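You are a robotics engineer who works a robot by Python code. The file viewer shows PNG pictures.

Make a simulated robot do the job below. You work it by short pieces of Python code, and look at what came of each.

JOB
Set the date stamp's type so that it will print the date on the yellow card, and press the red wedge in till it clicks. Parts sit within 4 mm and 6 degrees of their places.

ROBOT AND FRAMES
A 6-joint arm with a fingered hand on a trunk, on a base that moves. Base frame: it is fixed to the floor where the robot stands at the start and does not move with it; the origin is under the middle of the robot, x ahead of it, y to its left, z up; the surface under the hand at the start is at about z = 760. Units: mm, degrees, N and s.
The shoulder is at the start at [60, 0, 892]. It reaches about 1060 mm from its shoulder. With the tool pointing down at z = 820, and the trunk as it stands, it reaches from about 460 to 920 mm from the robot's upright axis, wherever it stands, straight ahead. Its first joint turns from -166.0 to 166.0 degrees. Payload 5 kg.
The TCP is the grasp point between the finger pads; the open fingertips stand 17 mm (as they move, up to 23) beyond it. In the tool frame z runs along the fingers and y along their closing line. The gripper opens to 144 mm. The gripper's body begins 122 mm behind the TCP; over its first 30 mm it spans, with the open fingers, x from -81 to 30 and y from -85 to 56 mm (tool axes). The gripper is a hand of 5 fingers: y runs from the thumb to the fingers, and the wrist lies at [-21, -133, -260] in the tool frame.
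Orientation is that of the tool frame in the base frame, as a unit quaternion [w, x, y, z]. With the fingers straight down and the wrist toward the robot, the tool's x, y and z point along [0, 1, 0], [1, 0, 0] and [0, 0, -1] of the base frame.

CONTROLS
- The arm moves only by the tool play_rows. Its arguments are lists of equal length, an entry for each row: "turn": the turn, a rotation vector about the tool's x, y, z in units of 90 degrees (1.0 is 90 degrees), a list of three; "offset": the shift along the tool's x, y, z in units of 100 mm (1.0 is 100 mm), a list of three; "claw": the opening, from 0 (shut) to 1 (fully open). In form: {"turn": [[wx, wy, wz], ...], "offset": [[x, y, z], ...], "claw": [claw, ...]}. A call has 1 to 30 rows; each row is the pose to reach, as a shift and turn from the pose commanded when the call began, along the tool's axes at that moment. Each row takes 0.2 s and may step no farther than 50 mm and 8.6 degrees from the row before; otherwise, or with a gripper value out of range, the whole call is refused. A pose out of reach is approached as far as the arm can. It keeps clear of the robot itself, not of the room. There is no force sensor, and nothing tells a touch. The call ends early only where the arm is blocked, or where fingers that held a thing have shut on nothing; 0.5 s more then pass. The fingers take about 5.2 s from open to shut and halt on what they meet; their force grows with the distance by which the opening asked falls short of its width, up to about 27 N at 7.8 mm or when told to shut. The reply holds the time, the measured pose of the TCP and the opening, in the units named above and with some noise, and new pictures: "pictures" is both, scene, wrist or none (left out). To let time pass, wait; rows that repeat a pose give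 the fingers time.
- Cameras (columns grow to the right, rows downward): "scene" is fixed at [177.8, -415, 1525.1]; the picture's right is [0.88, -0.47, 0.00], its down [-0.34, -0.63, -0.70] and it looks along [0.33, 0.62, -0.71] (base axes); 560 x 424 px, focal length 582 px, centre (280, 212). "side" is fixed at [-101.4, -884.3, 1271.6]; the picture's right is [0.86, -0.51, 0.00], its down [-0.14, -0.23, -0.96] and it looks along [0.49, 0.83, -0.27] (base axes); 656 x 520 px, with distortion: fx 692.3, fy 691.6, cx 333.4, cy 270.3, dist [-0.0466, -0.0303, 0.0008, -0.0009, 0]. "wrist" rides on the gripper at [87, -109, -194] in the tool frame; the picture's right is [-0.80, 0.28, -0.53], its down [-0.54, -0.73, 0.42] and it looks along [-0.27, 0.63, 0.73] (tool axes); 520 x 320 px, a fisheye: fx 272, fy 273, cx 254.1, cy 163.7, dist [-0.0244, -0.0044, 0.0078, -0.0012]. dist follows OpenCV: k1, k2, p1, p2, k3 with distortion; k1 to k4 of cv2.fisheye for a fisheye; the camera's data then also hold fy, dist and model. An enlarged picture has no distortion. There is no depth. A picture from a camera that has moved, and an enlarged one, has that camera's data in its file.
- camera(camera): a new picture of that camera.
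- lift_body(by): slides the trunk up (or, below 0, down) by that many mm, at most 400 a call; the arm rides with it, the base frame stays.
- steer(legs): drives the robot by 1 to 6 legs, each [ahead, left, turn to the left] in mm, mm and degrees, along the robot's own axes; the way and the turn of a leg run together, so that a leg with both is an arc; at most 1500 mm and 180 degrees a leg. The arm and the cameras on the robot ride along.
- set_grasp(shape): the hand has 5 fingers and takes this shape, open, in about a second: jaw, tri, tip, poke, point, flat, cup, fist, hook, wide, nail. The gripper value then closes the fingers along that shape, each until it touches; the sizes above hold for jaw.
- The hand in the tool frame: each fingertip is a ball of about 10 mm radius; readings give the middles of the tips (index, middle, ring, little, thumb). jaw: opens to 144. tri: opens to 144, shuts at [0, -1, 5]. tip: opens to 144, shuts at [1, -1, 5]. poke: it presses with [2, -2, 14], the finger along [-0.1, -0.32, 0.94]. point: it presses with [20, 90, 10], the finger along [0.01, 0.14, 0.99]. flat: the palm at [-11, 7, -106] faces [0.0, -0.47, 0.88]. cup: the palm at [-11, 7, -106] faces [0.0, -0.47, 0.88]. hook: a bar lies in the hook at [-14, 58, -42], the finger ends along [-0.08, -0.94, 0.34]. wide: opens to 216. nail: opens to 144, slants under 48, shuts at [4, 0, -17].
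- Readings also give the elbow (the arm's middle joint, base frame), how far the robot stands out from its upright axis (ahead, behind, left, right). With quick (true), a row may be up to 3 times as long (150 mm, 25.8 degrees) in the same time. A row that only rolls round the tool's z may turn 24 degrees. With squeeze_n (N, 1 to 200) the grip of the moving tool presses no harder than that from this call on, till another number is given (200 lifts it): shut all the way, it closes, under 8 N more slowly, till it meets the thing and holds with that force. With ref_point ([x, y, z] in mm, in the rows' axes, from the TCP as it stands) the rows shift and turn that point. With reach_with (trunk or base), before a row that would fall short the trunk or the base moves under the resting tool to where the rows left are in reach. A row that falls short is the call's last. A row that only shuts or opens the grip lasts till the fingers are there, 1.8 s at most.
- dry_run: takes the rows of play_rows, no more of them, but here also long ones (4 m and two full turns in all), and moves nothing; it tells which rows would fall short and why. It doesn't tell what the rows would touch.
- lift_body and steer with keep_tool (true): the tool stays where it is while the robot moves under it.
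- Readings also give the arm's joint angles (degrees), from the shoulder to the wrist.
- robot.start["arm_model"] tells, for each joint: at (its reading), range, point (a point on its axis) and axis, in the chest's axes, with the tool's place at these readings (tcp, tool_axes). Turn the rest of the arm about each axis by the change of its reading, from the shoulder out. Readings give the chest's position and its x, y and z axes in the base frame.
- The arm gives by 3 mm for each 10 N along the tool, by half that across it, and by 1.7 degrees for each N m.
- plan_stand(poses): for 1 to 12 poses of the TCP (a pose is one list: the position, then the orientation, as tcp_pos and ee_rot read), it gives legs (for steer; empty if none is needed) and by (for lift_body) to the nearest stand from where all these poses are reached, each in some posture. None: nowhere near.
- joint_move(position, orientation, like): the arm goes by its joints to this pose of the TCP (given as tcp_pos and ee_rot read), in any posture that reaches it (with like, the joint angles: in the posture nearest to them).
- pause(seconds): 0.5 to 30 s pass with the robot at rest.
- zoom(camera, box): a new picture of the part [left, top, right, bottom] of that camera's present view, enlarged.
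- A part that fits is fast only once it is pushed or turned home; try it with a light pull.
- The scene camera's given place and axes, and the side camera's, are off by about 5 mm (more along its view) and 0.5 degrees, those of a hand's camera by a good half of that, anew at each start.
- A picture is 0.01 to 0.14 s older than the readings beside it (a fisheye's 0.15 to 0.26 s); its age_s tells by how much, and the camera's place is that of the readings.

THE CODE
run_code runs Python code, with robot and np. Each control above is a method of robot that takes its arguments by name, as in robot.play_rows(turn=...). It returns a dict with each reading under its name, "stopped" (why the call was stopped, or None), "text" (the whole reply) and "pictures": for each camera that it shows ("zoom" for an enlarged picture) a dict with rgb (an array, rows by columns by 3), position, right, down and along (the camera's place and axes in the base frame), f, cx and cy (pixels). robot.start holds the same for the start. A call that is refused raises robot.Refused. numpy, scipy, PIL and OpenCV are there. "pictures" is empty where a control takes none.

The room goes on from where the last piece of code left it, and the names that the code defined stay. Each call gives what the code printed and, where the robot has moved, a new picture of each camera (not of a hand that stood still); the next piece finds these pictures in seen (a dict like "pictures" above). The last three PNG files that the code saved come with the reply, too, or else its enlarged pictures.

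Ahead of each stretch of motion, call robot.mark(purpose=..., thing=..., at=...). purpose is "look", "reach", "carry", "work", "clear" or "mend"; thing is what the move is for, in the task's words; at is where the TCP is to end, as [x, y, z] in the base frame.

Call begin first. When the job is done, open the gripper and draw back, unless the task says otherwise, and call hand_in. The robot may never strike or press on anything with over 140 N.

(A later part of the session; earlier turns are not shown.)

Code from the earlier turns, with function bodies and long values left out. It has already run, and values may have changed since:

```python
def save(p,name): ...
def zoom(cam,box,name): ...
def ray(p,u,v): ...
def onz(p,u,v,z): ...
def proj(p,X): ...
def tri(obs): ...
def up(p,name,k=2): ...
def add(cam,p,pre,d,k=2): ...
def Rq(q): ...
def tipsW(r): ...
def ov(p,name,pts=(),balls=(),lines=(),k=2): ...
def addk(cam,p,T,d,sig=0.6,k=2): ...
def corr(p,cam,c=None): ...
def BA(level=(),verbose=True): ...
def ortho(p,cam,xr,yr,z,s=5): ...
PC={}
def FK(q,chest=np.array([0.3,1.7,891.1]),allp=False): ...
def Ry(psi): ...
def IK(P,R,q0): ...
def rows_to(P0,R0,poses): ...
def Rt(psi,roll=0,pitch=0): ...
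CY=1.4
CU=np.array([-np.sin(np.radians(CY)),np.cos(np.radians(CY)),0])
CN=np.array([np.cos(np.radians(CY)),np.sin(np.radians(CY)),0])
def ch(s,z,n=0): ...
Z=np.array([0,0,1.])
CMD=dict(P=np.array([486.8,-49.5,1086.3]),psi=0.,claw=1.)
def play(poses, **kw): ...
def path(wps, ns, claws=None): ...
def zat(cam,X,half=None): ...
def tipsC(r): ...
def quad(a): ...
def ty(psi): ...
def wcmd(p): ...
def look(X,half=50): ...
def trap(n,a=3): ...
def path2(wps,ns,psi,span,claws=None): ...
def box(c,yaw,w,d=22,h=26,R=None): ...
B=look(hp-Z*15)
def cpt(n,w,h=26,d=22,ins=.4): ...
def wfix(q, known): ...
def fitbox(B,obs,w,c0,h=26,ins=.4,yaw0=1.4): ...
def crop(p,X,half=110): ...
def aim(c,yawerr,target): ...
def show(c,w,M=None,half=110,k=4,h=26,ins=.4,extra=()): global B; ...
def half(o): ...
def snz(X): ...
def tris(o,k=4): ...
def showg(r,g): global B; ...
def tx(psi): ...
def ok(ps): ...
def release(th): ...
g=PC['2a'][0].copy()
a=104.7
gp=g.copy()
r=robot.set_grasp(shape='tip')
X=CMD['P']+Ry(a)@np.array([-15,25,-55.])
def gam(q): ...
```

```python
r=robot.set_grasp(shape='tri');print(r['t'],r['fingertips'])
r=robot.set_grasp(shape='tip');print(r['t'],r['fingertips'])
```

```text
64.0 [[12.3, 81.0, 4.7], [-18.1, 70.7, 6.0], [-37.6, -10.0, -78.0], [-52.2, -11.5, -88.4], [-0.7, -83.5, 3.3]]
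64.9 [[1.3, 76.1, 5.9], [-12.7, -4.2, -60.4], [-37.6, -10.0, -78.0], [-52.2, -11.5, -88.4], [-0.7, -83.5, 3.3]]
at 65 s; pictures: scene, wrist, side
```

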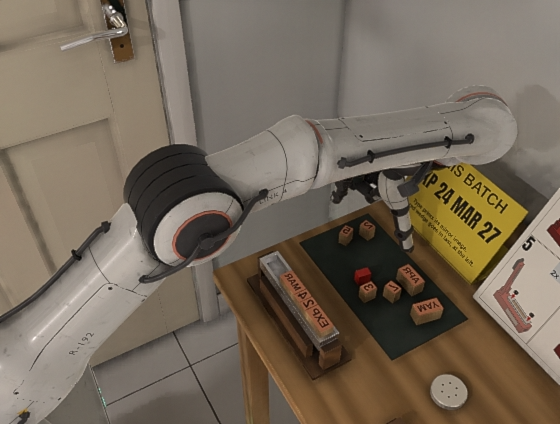

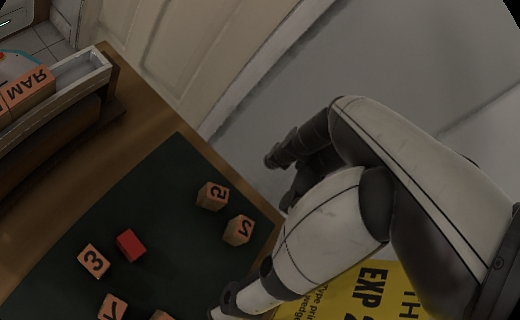

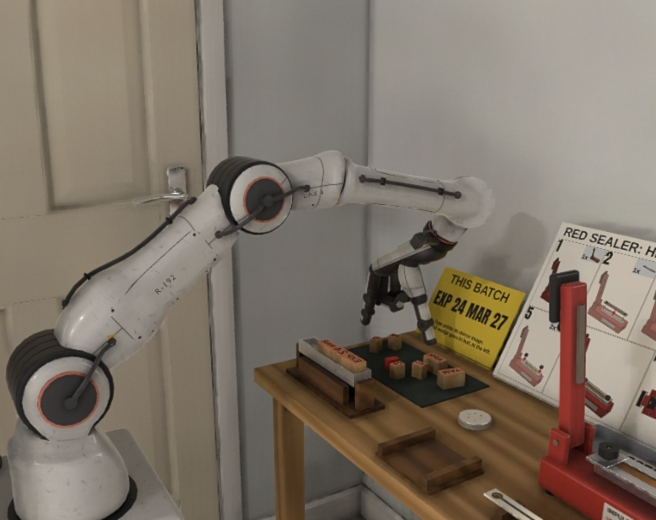

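```python
robot.mark(purpose='reach',thing='second type 2',at=list(gp))
r=play(path2([gp+Z*13,gp],[8,20],a,(0,1),claws=[(19,0.22)]))
print(r['fingertips'])
showg(r,g-Z*10)
```

```text
t 74.0 stopped None cmd [645.7 137.3 788.5] 104.7 err [ 1.3 -0.3  0.7] [-0.23 -0.03 -0.11] w 30.9 tips [0.0, 26.4, 6.0] [0.0, -27.4, 4.0] q [-1.1, 45.6, 0.0, 58.2, 2.6, 105.0, -142.1]
[[0.0, 26.4, 6.0], [-12.3, -6.7, -66.2], [-35.9, -9.9, -78.1], [-52.2, -11.5, -88.4], [0.0, -27.4, 4.0]]
at 74 s; pictures: scene, wrist, side, z1.png, z2.png, z3.png
```

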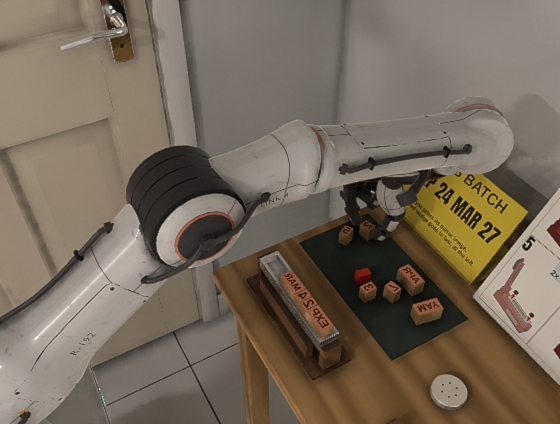

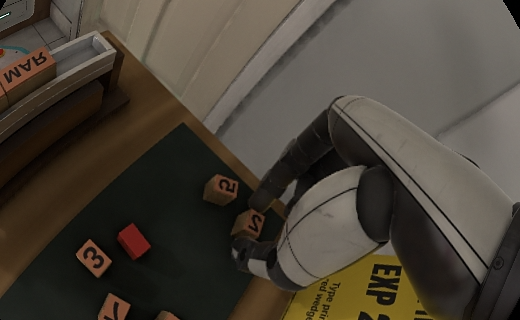

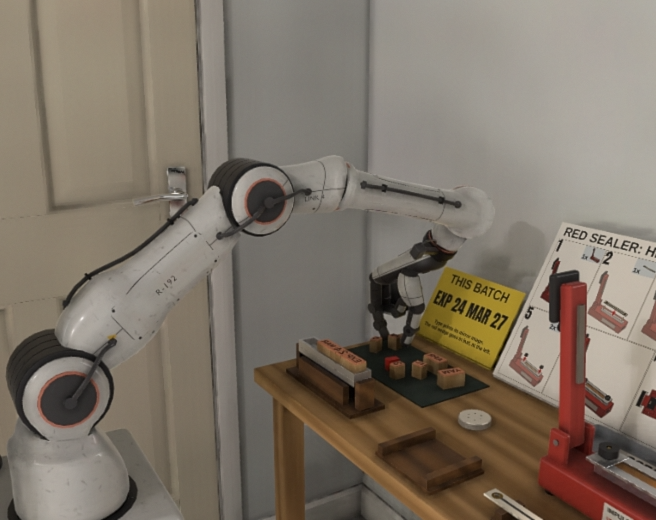

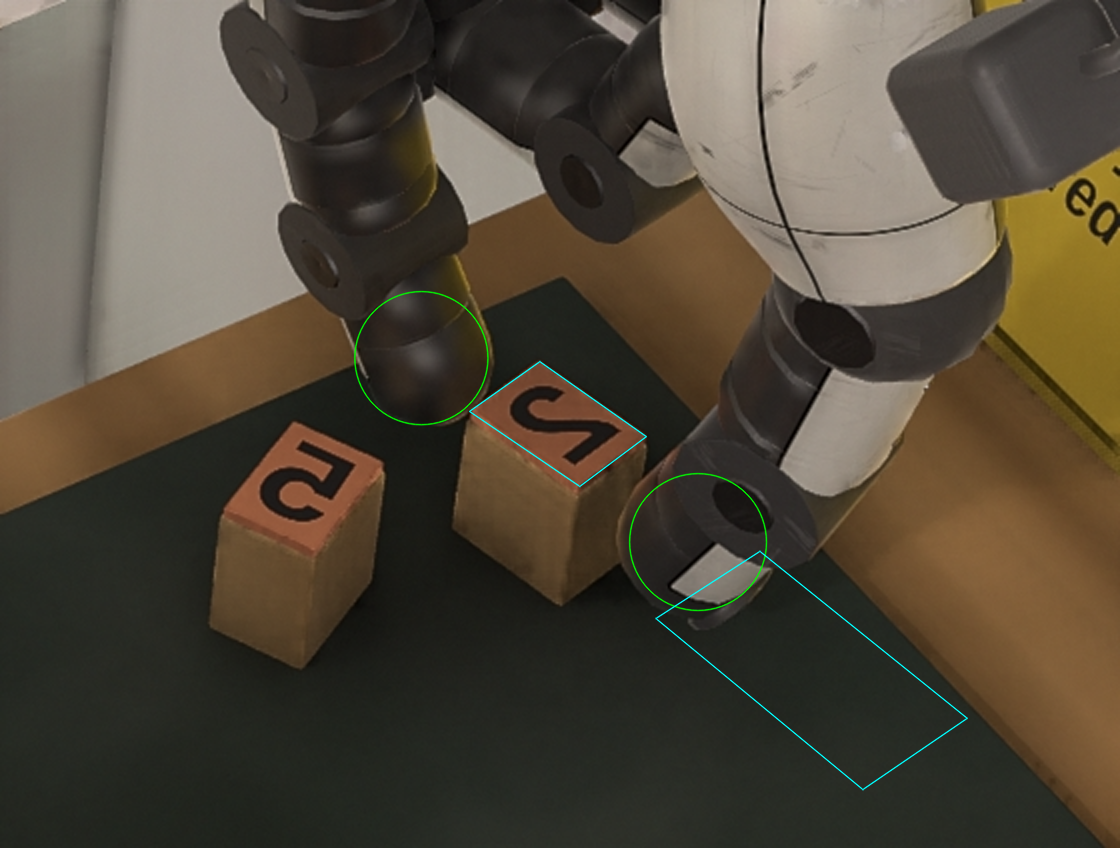

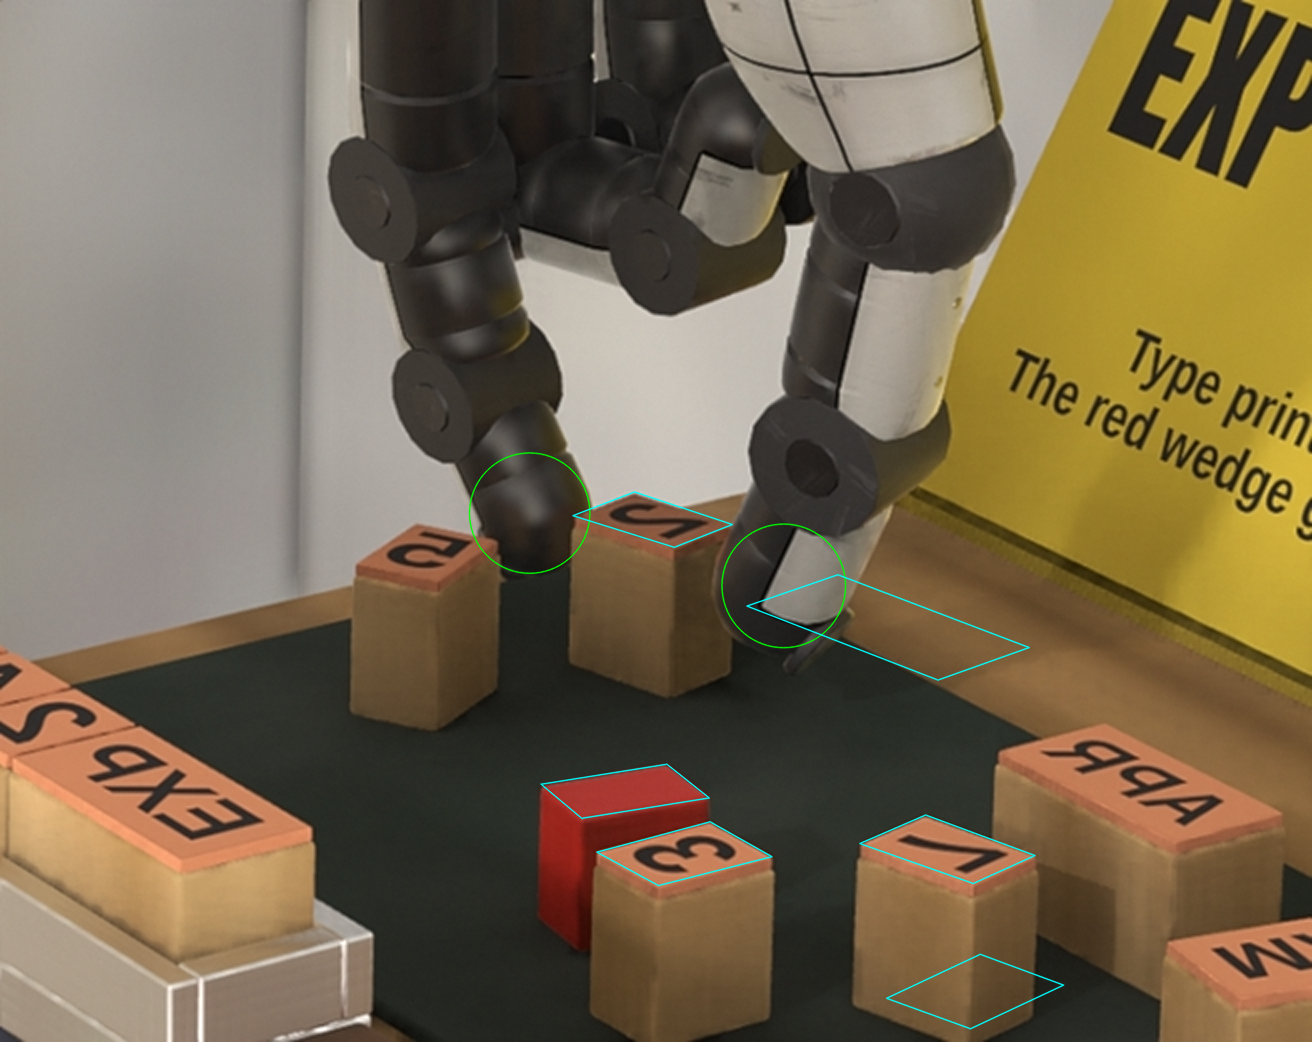

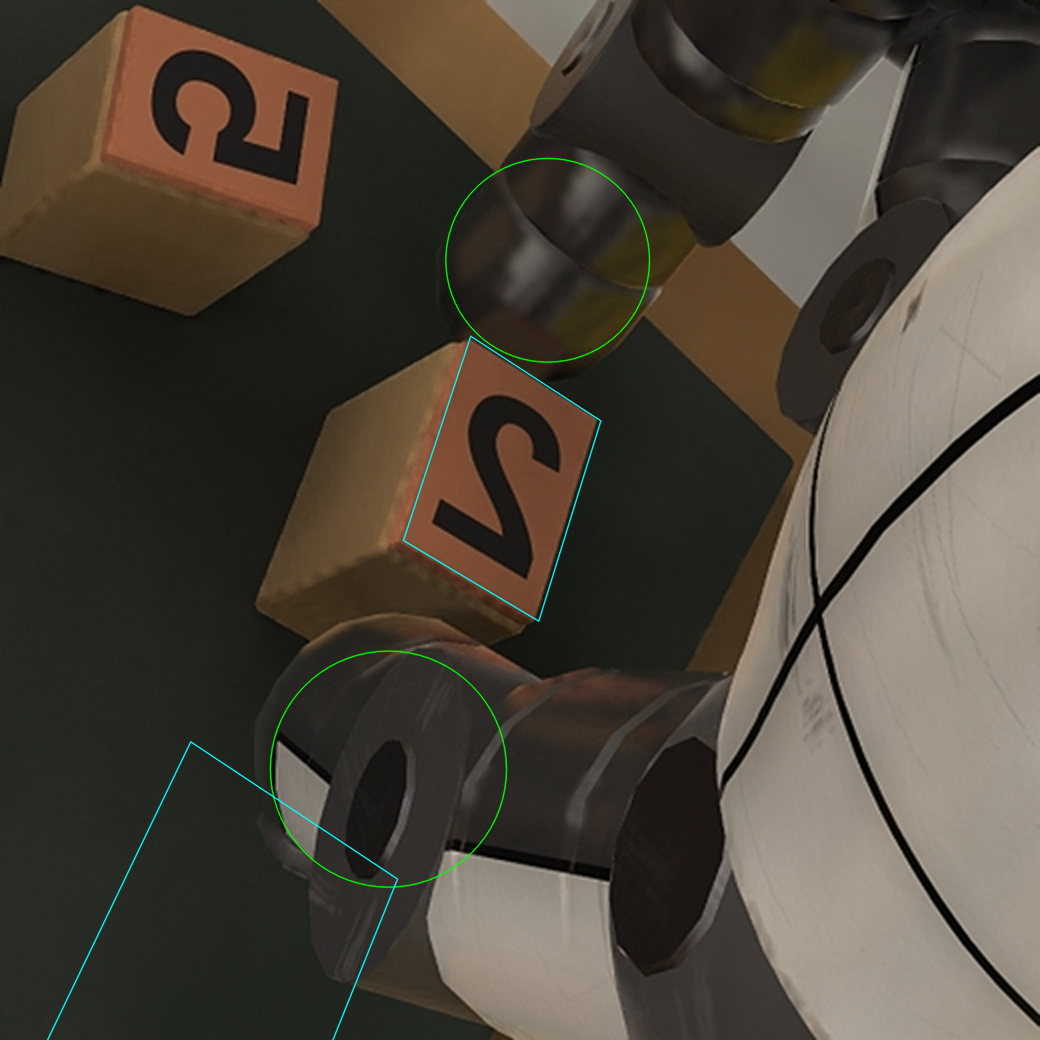

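```python
r=play([(gp,a,0.0)],squeeze_n=8)
assert 16<r['gripper_width']<24 and abs(r['fingertips'][0][0])<4
hp=ch(43,853.5,-0.3)
robot.mark(purpose='carry',thing='second type 2',at=list(ch(40.9,840)))
r=play(ok(path2([gp+[-2,0,42],(gp+hp)/2*[1,1,0]+Z*872,ch(48,872,4),hp],[3,9,16,20],1.4,(2,18))))
tg=ch(43.5,854.5,0);show(tg,15.8)
```

```text
t 75.3 stopped None cmd [645.7 137.3 788.5] 104.7 err [ 1.3 -0.4  0.6] [-0.23 -0.03 -0.11] w 17.1 tips [1.0, 17.5, 6.5] [0.0, -21.2, 3.7] q [-1.1, 45.7, 0.0, 58.2, 2.6, 105.0, -142.1]
t 80.1 stopped None cmd [447.4  85.8 853.5] 1.4 err [-0.9  1.4  1.1] [-0.16 -0.    0.22] w 17.1 tips [1.0, 17.5, 6.5] [0.0, -21.2, 3.7] q [-11.4, -19.9, 0.0, 132.6, -21.1, 36.3, 8.7]
at 80 s; pictures: scene, wrist, side, z1.png, z2.png, z3.png
```

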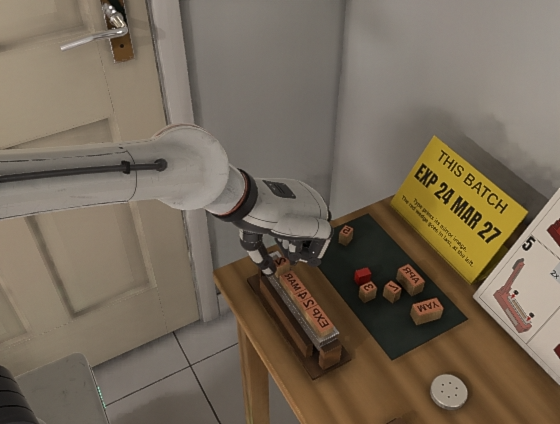

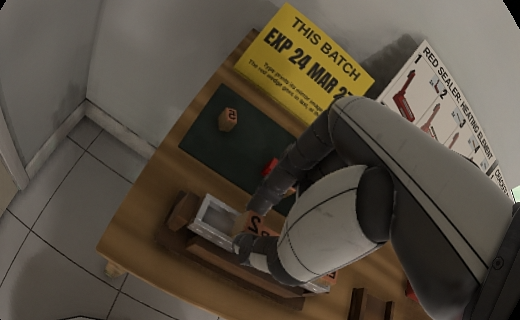

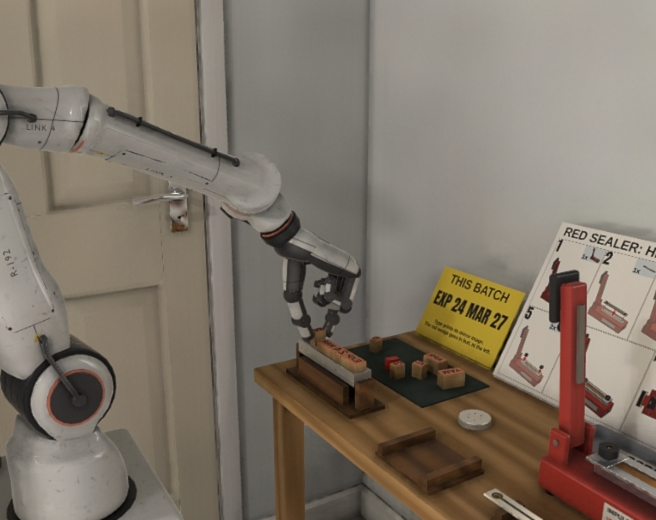

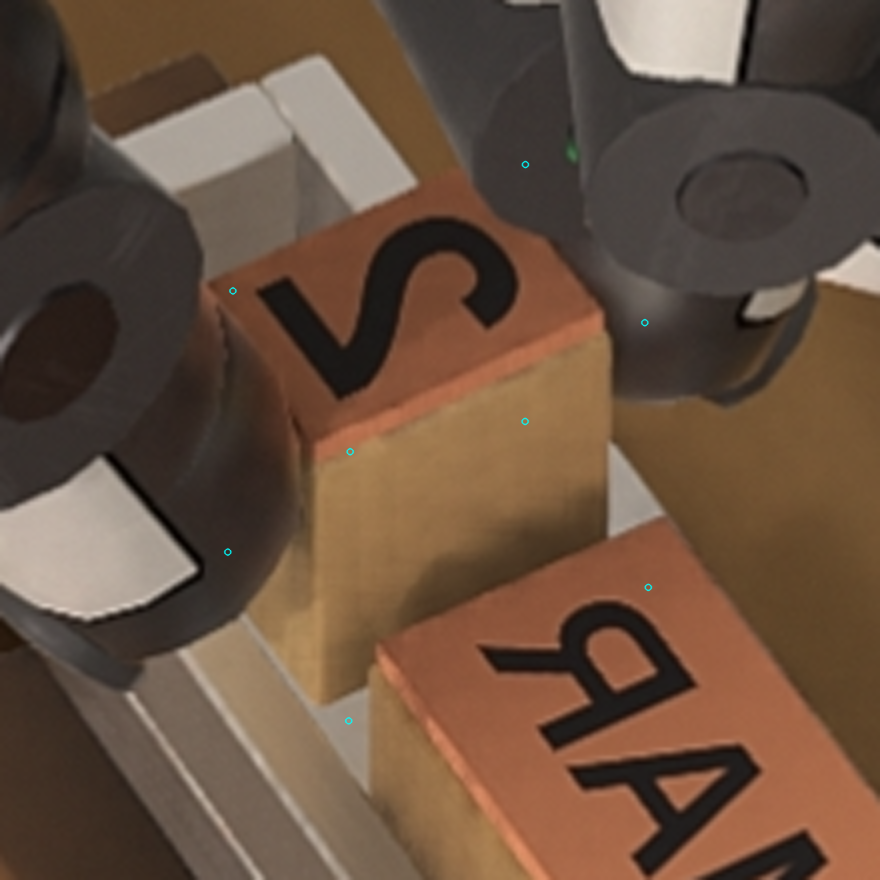

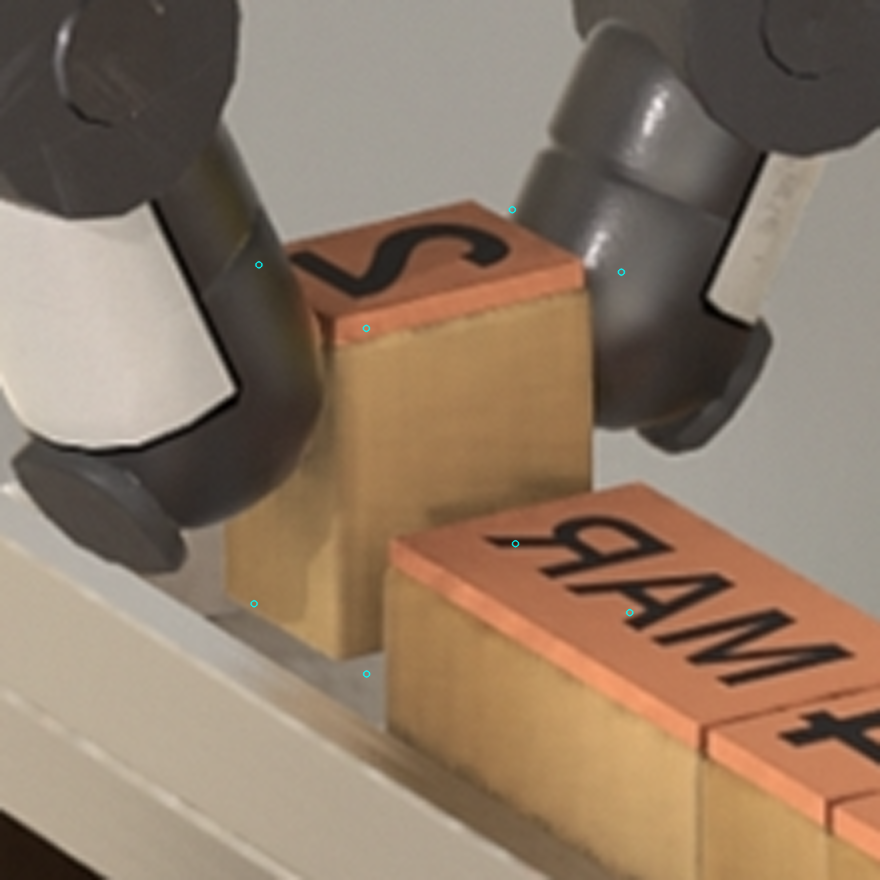

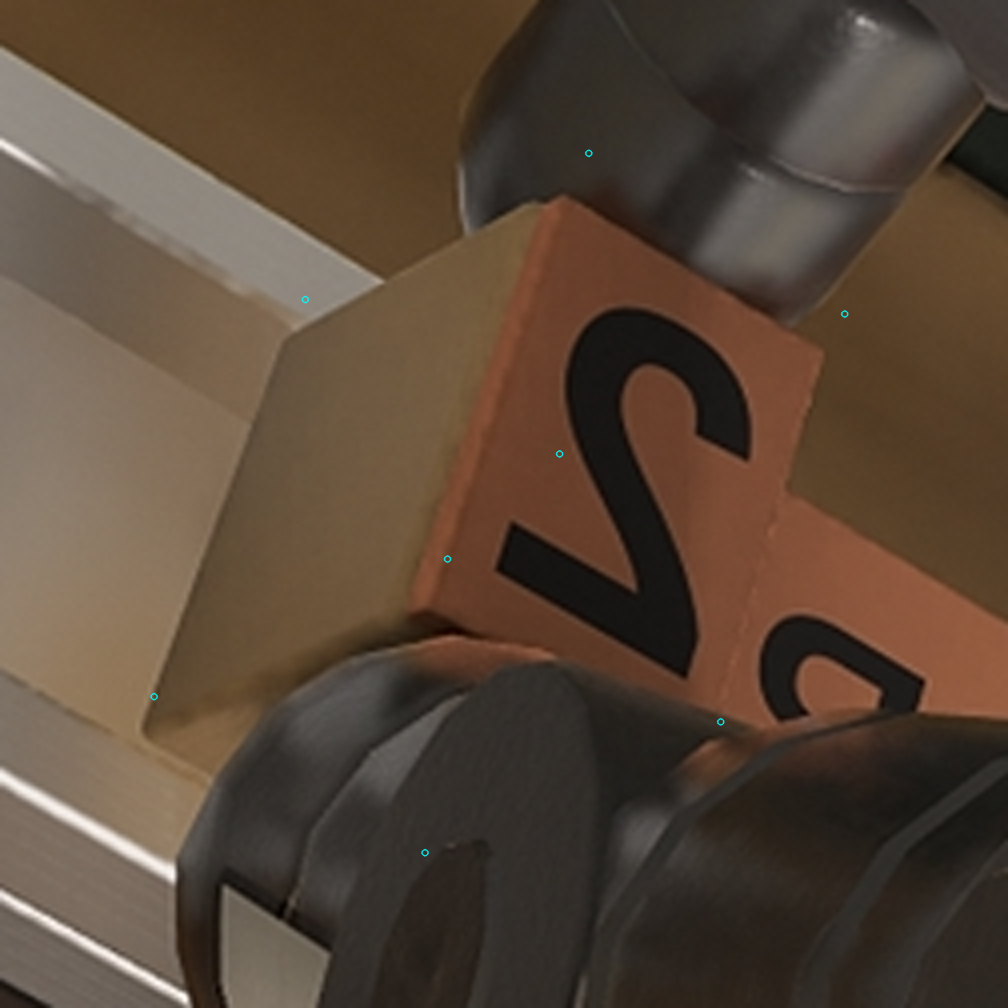

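```python
obs=half(dict(scene=dict(B=(316,444),L=(207,284),R=(604,311),Bb=(322,707)),side=dict(T=(470,199),R=(583,263),B=(335,320),Bb=(343,661),Lb=(227,591))))
c,M=fitbox(B,obs,15.8,tg)
tris(dict(scene=dict(T=(667,517),L=(377,644)),side=dict(T=(640,482),L=(391,539))))
s_,n_,z_=snz(c-M[:,2]*22);ye=np.degrees(np.arctan2(M[1,0],M[0,0]))-CY
assert abs(ye)<5 and abs(n_)<3
P=CMD['P']+CU*(42.3-s_)-CN*n_+Z*(852.3-c[2])
r=play(path2([P],[2],CMD['psi']-ye,(0,2)))
tg=ch(42.3,852.3,0);show(tg,15.8)
```

```text
top s,n,z [ 44.88  -1.95 855.2 ] bottom [ 45.02  -1.68 829.2 ] yaw,about n,about s [ 1.4  0.3 -0.6] rms 0.26
T [ 32.17   9.99 839.9 ] [0.2 0.2]
L [ 32.18 -10.92 839.9 ] [0. 0.]
t 80.9 stopped None cmd [449.2  83.1 850.6] 0.0406 err [-0.3  0.4 -0.8] [-0.24  0.08 -0.04] w 17.1 tips [1.0, 17.5, 6.5] [0.0, -21.2, 3.7] q [-11.4, -19.4, 0.0, 132.8, -22.8, 35.9, 11.6]
at 81 s; pictures: scene, wrist, side, z1.png, z2.png, z3.png
```

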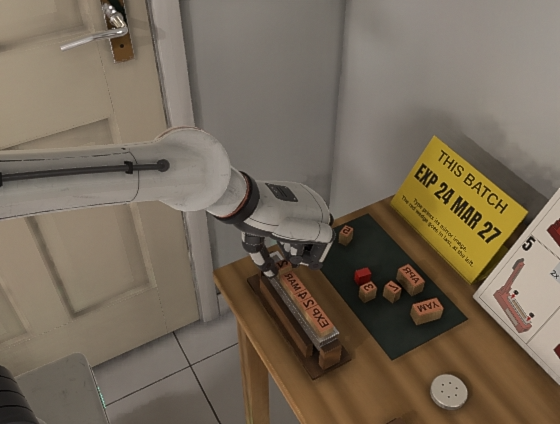

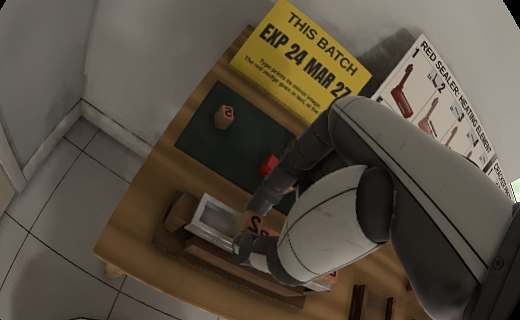

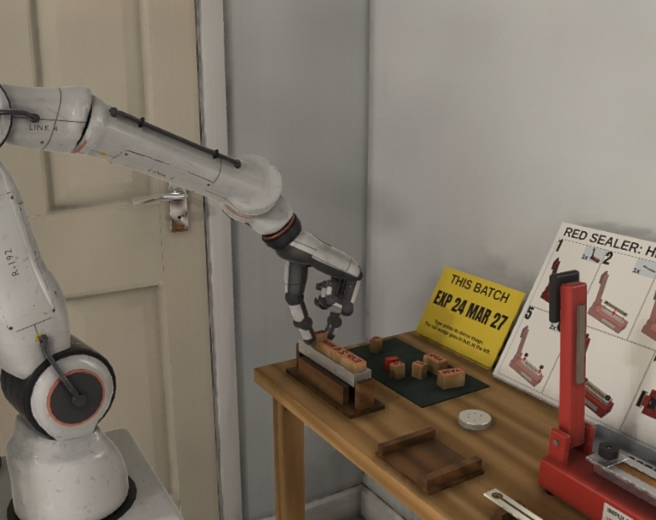

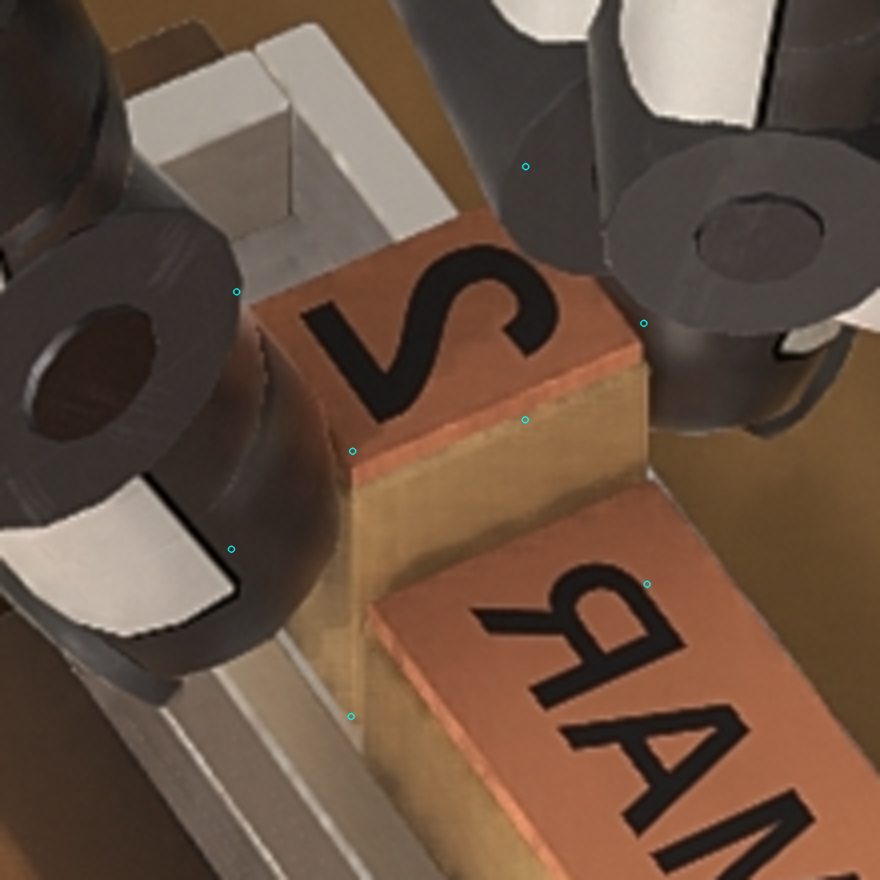

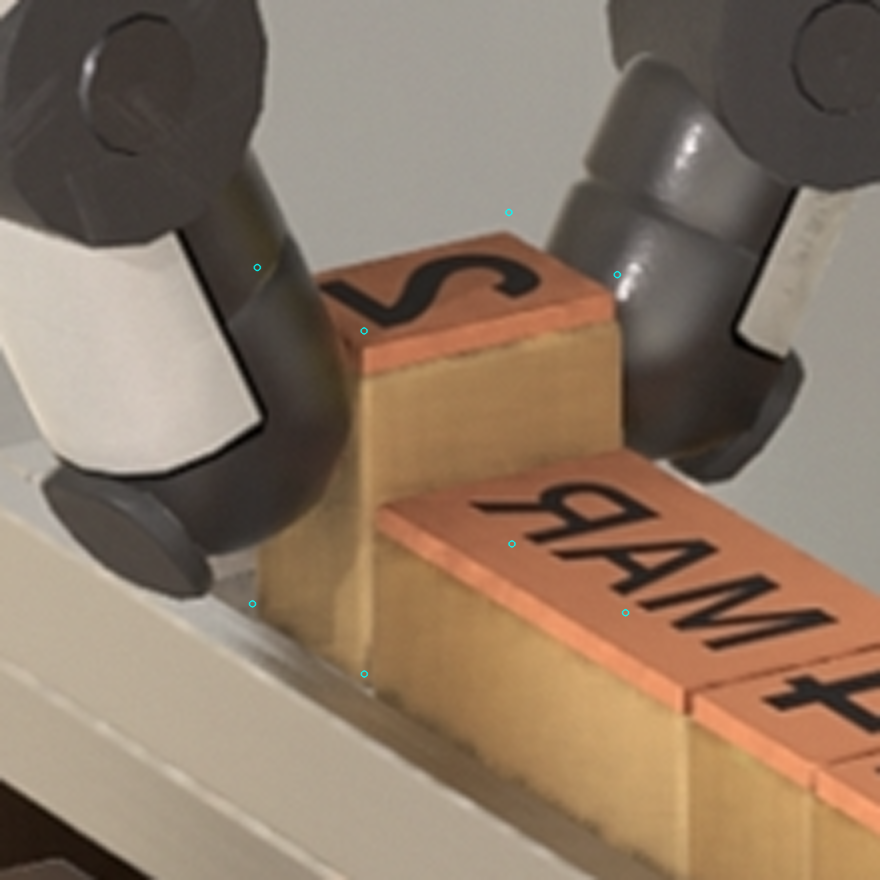

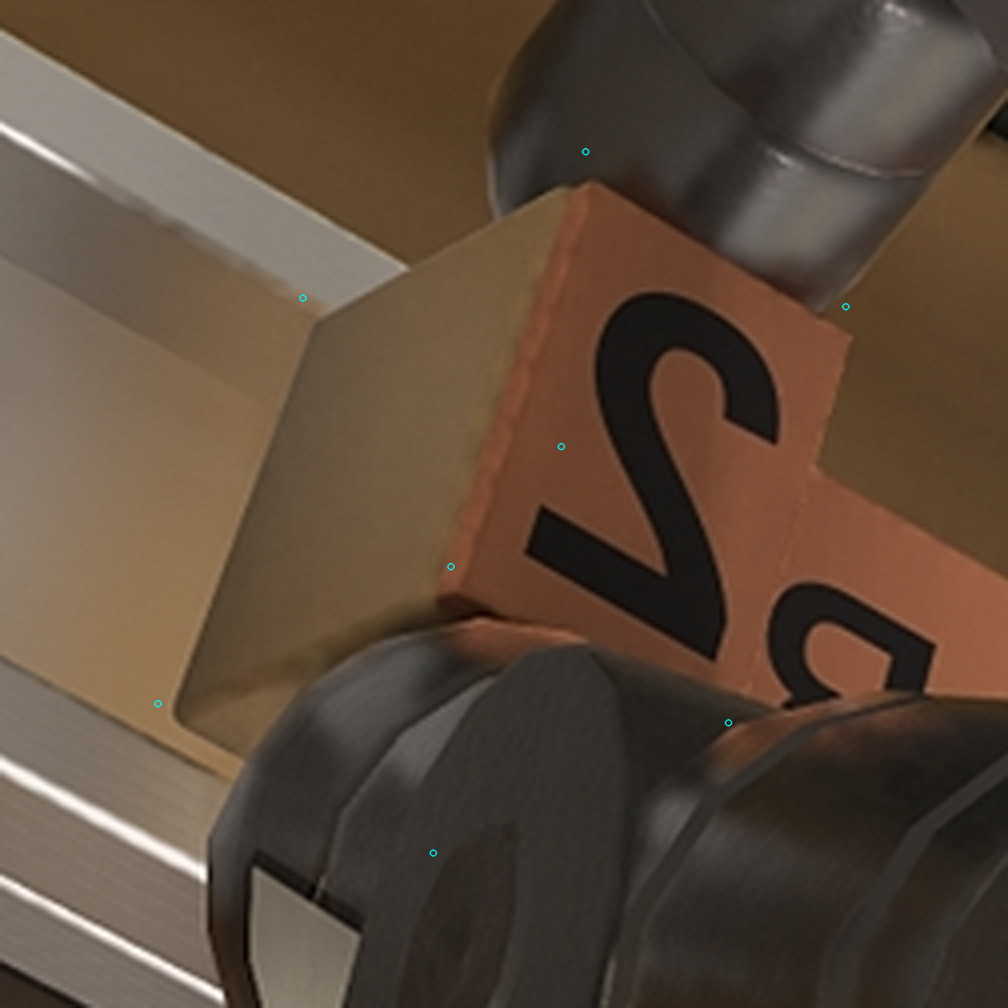

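```python
obs=half(dict(scene=dict(B=(355,469),L=(252,307),R=(642,342)),side=dict(T=(505,231),R=(613,296),B=(365,348),Bb=(371,688))))
c,M=fitbox(B,obs,15.8,tg)
s_,n_,z_=snz(c-M[:,2]*20)
assert abs(n_)<1.0
P=CMD['P']-CN*n_*0.8
dz=c[2]-840.2
r=play(path2([P-Z*(dz-1.5)+CU*(41.1-s_),P-Z*dz+CU*(40.1-s_)],[3,5],CMD['psi'],(0,2)))
tg=ch(40.7,840,0);show(tg,15.8)
```

```text
top s,n,z [ 42.01  -0.05 850.97] bottom [ 41.91  -0.08 824.97] yaw,about n,about s [ 0.2 -0.2  0.1] rms 0.31
t 82.1 stopped None cmd [449.3  81.3 839.8] 0.0406 err [0.6 0.2 0.8] [-0.24  0.08 -0.04] w 17.2 tips [1.0, 17.5, 6.5] [0.6, -21.3, 4.4] q [-11.1, -18.7, 0.0, 133.7, -22.5, 34.0, 12.3]
at 82 s; pictures: scene, wrist, side, z1.png, z2.png, z3.png
```

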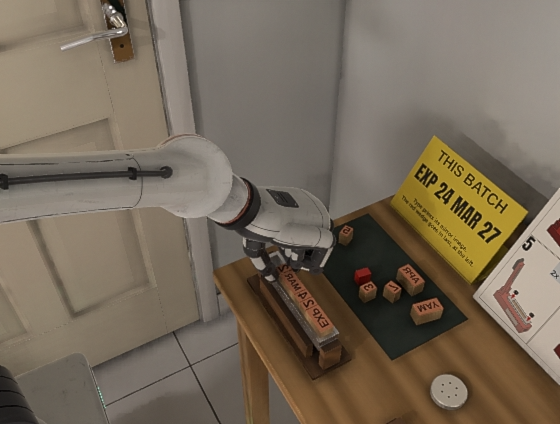

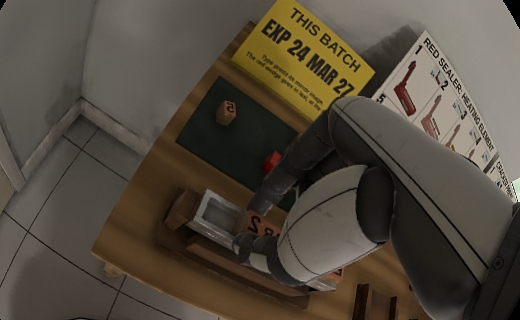

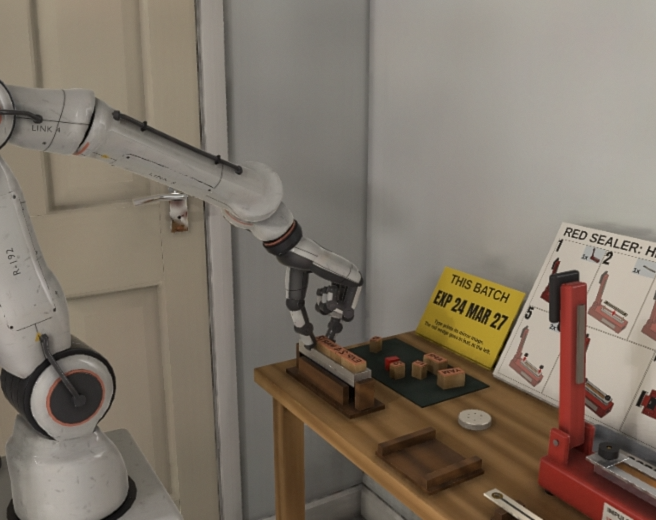

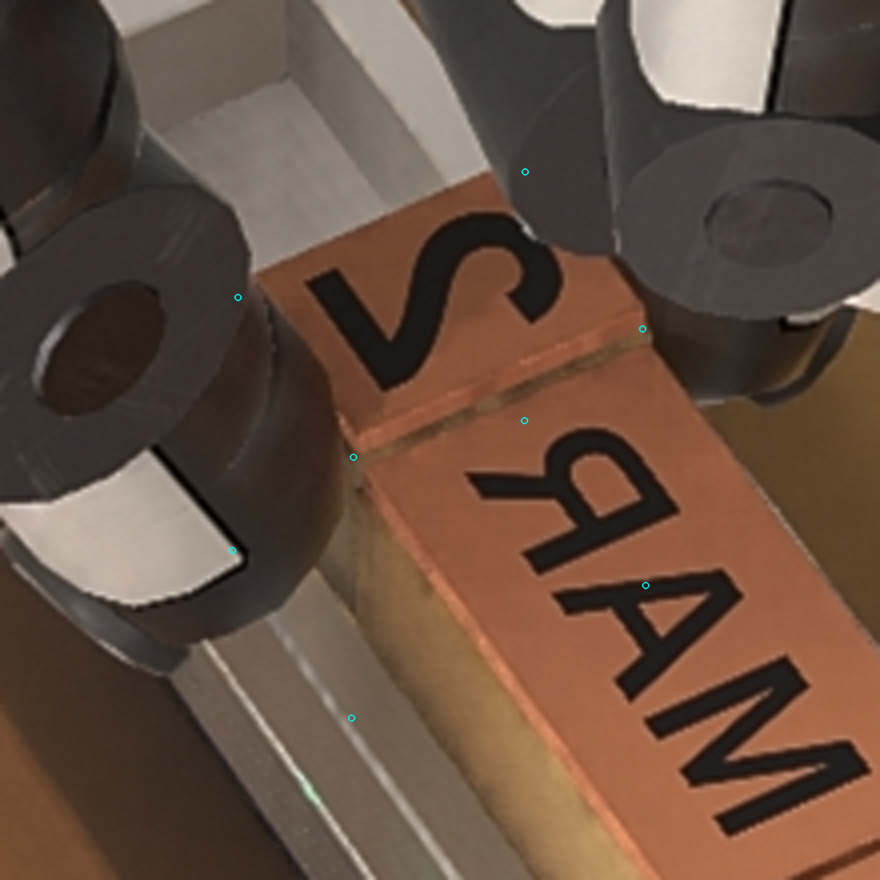

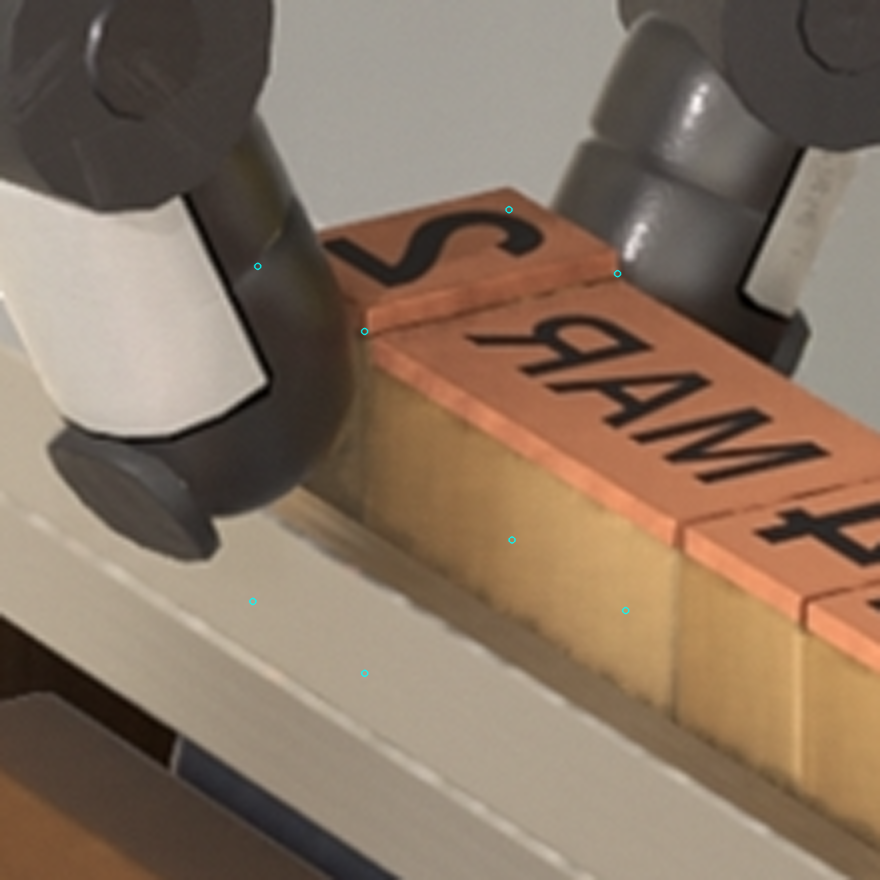

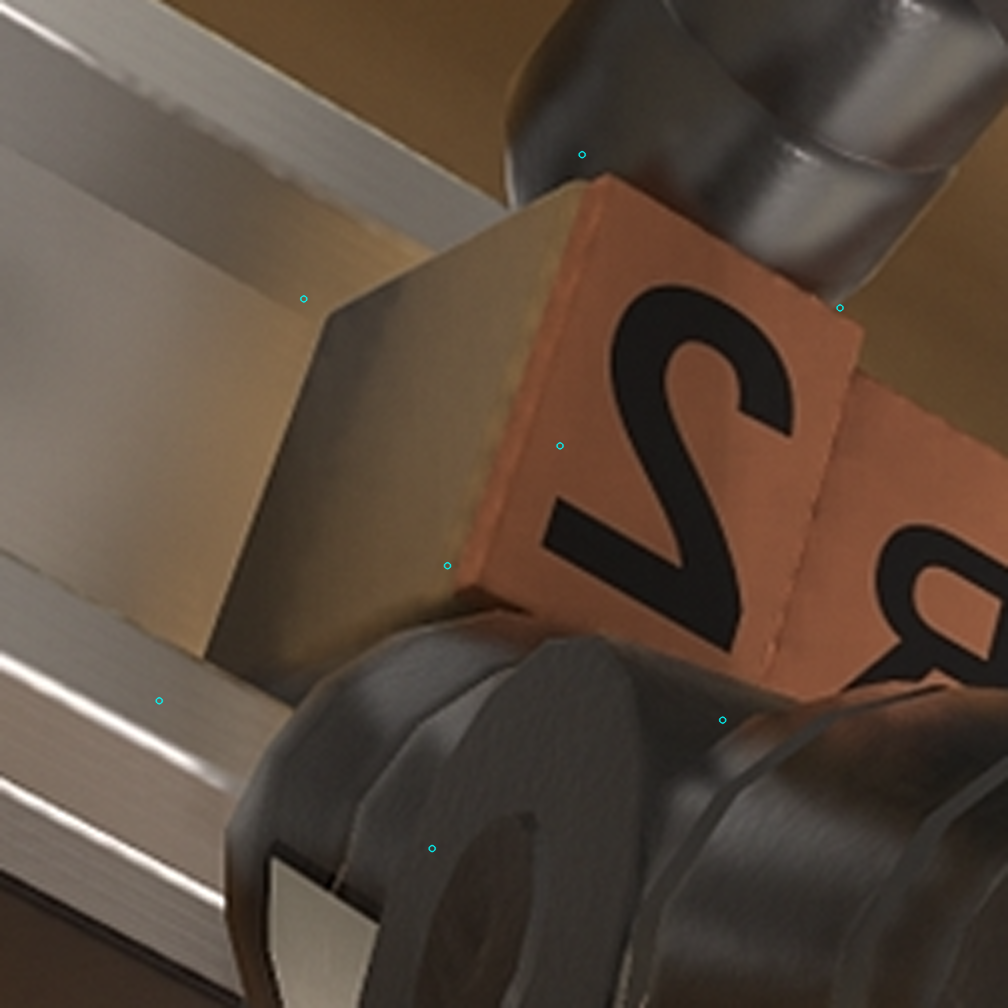

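```python
r=play([(CMD['P']-Z*1.4,CMD['psi'],0.0)])
release('second type 2')
g=PC['7'][0].copy();g[2]=788.5;a=-75.9;gp=g-0.4*ty(a)
robot.mark(purpose='reach',thing='type 7',at=list(gp))
p0=CMD['P'].copy()
r=play(ok(path2([p0+Z*29,p0*[.55,.55,0]+gp*[.45,.45,0]+Z*872,gp+[-4,2,42],gp+Z*22],[3,7,13,15],a,(3,15),claws=[(5,0.22),(8,0.198)])))
print(r['fingertips'])
showg(r,g)
q=corr(zat('side',ch(10,835)),'side');ov(q,'z1.png',pts=quad('C'))
```

```text
t 82.8 stopped None cmd [449.3  81.3 838.4] 0.0406 err [0.4 0.5 2.1] [-0.24  0.08 -0.04] w 17.3 tips [1.0, 17.5, 6.5] [0.6, -21.3, 4.4] q [-11.1, -18.6, 0.0, 133.7, -22.5, 33.8, 12.4]
t 84.3 stopped None cmd [449.3  81.3 838.4] 0.0406 err [ 0.5 -1.3 -0.6] [-0.24  0.08 -0.04] w 32.8 tips [0.6, 27.0, 5.9] [0.6, -27.7, 4.1] q [-11.0, -18.7, 0.0, 134.0, -22.6, 33.7, 12.4]
t 87.8 stopped None cmd [604.1   5.3 810.5] -75.9 err [-0.2 -3.1 -0.4] [0.2  0.26 0.04] w 30.3 tips [2.7, 22.6, 6.7] [0.3, -26.5, 4.0] q [-13.0, 21.3, 0.0, 93.4, -63.4, 82.8, 80.6]
[[2.7, 22.6, 6.7], [-15.9, -4.9, -66.3], [-35.2, -10.8, -79.7], [-52.0, -10.7, -87.2], [0.3, -26.5, 4.0]]
at 88 s; pictures: scene, wrist, side, z2.png, z3.png, z1.png
```

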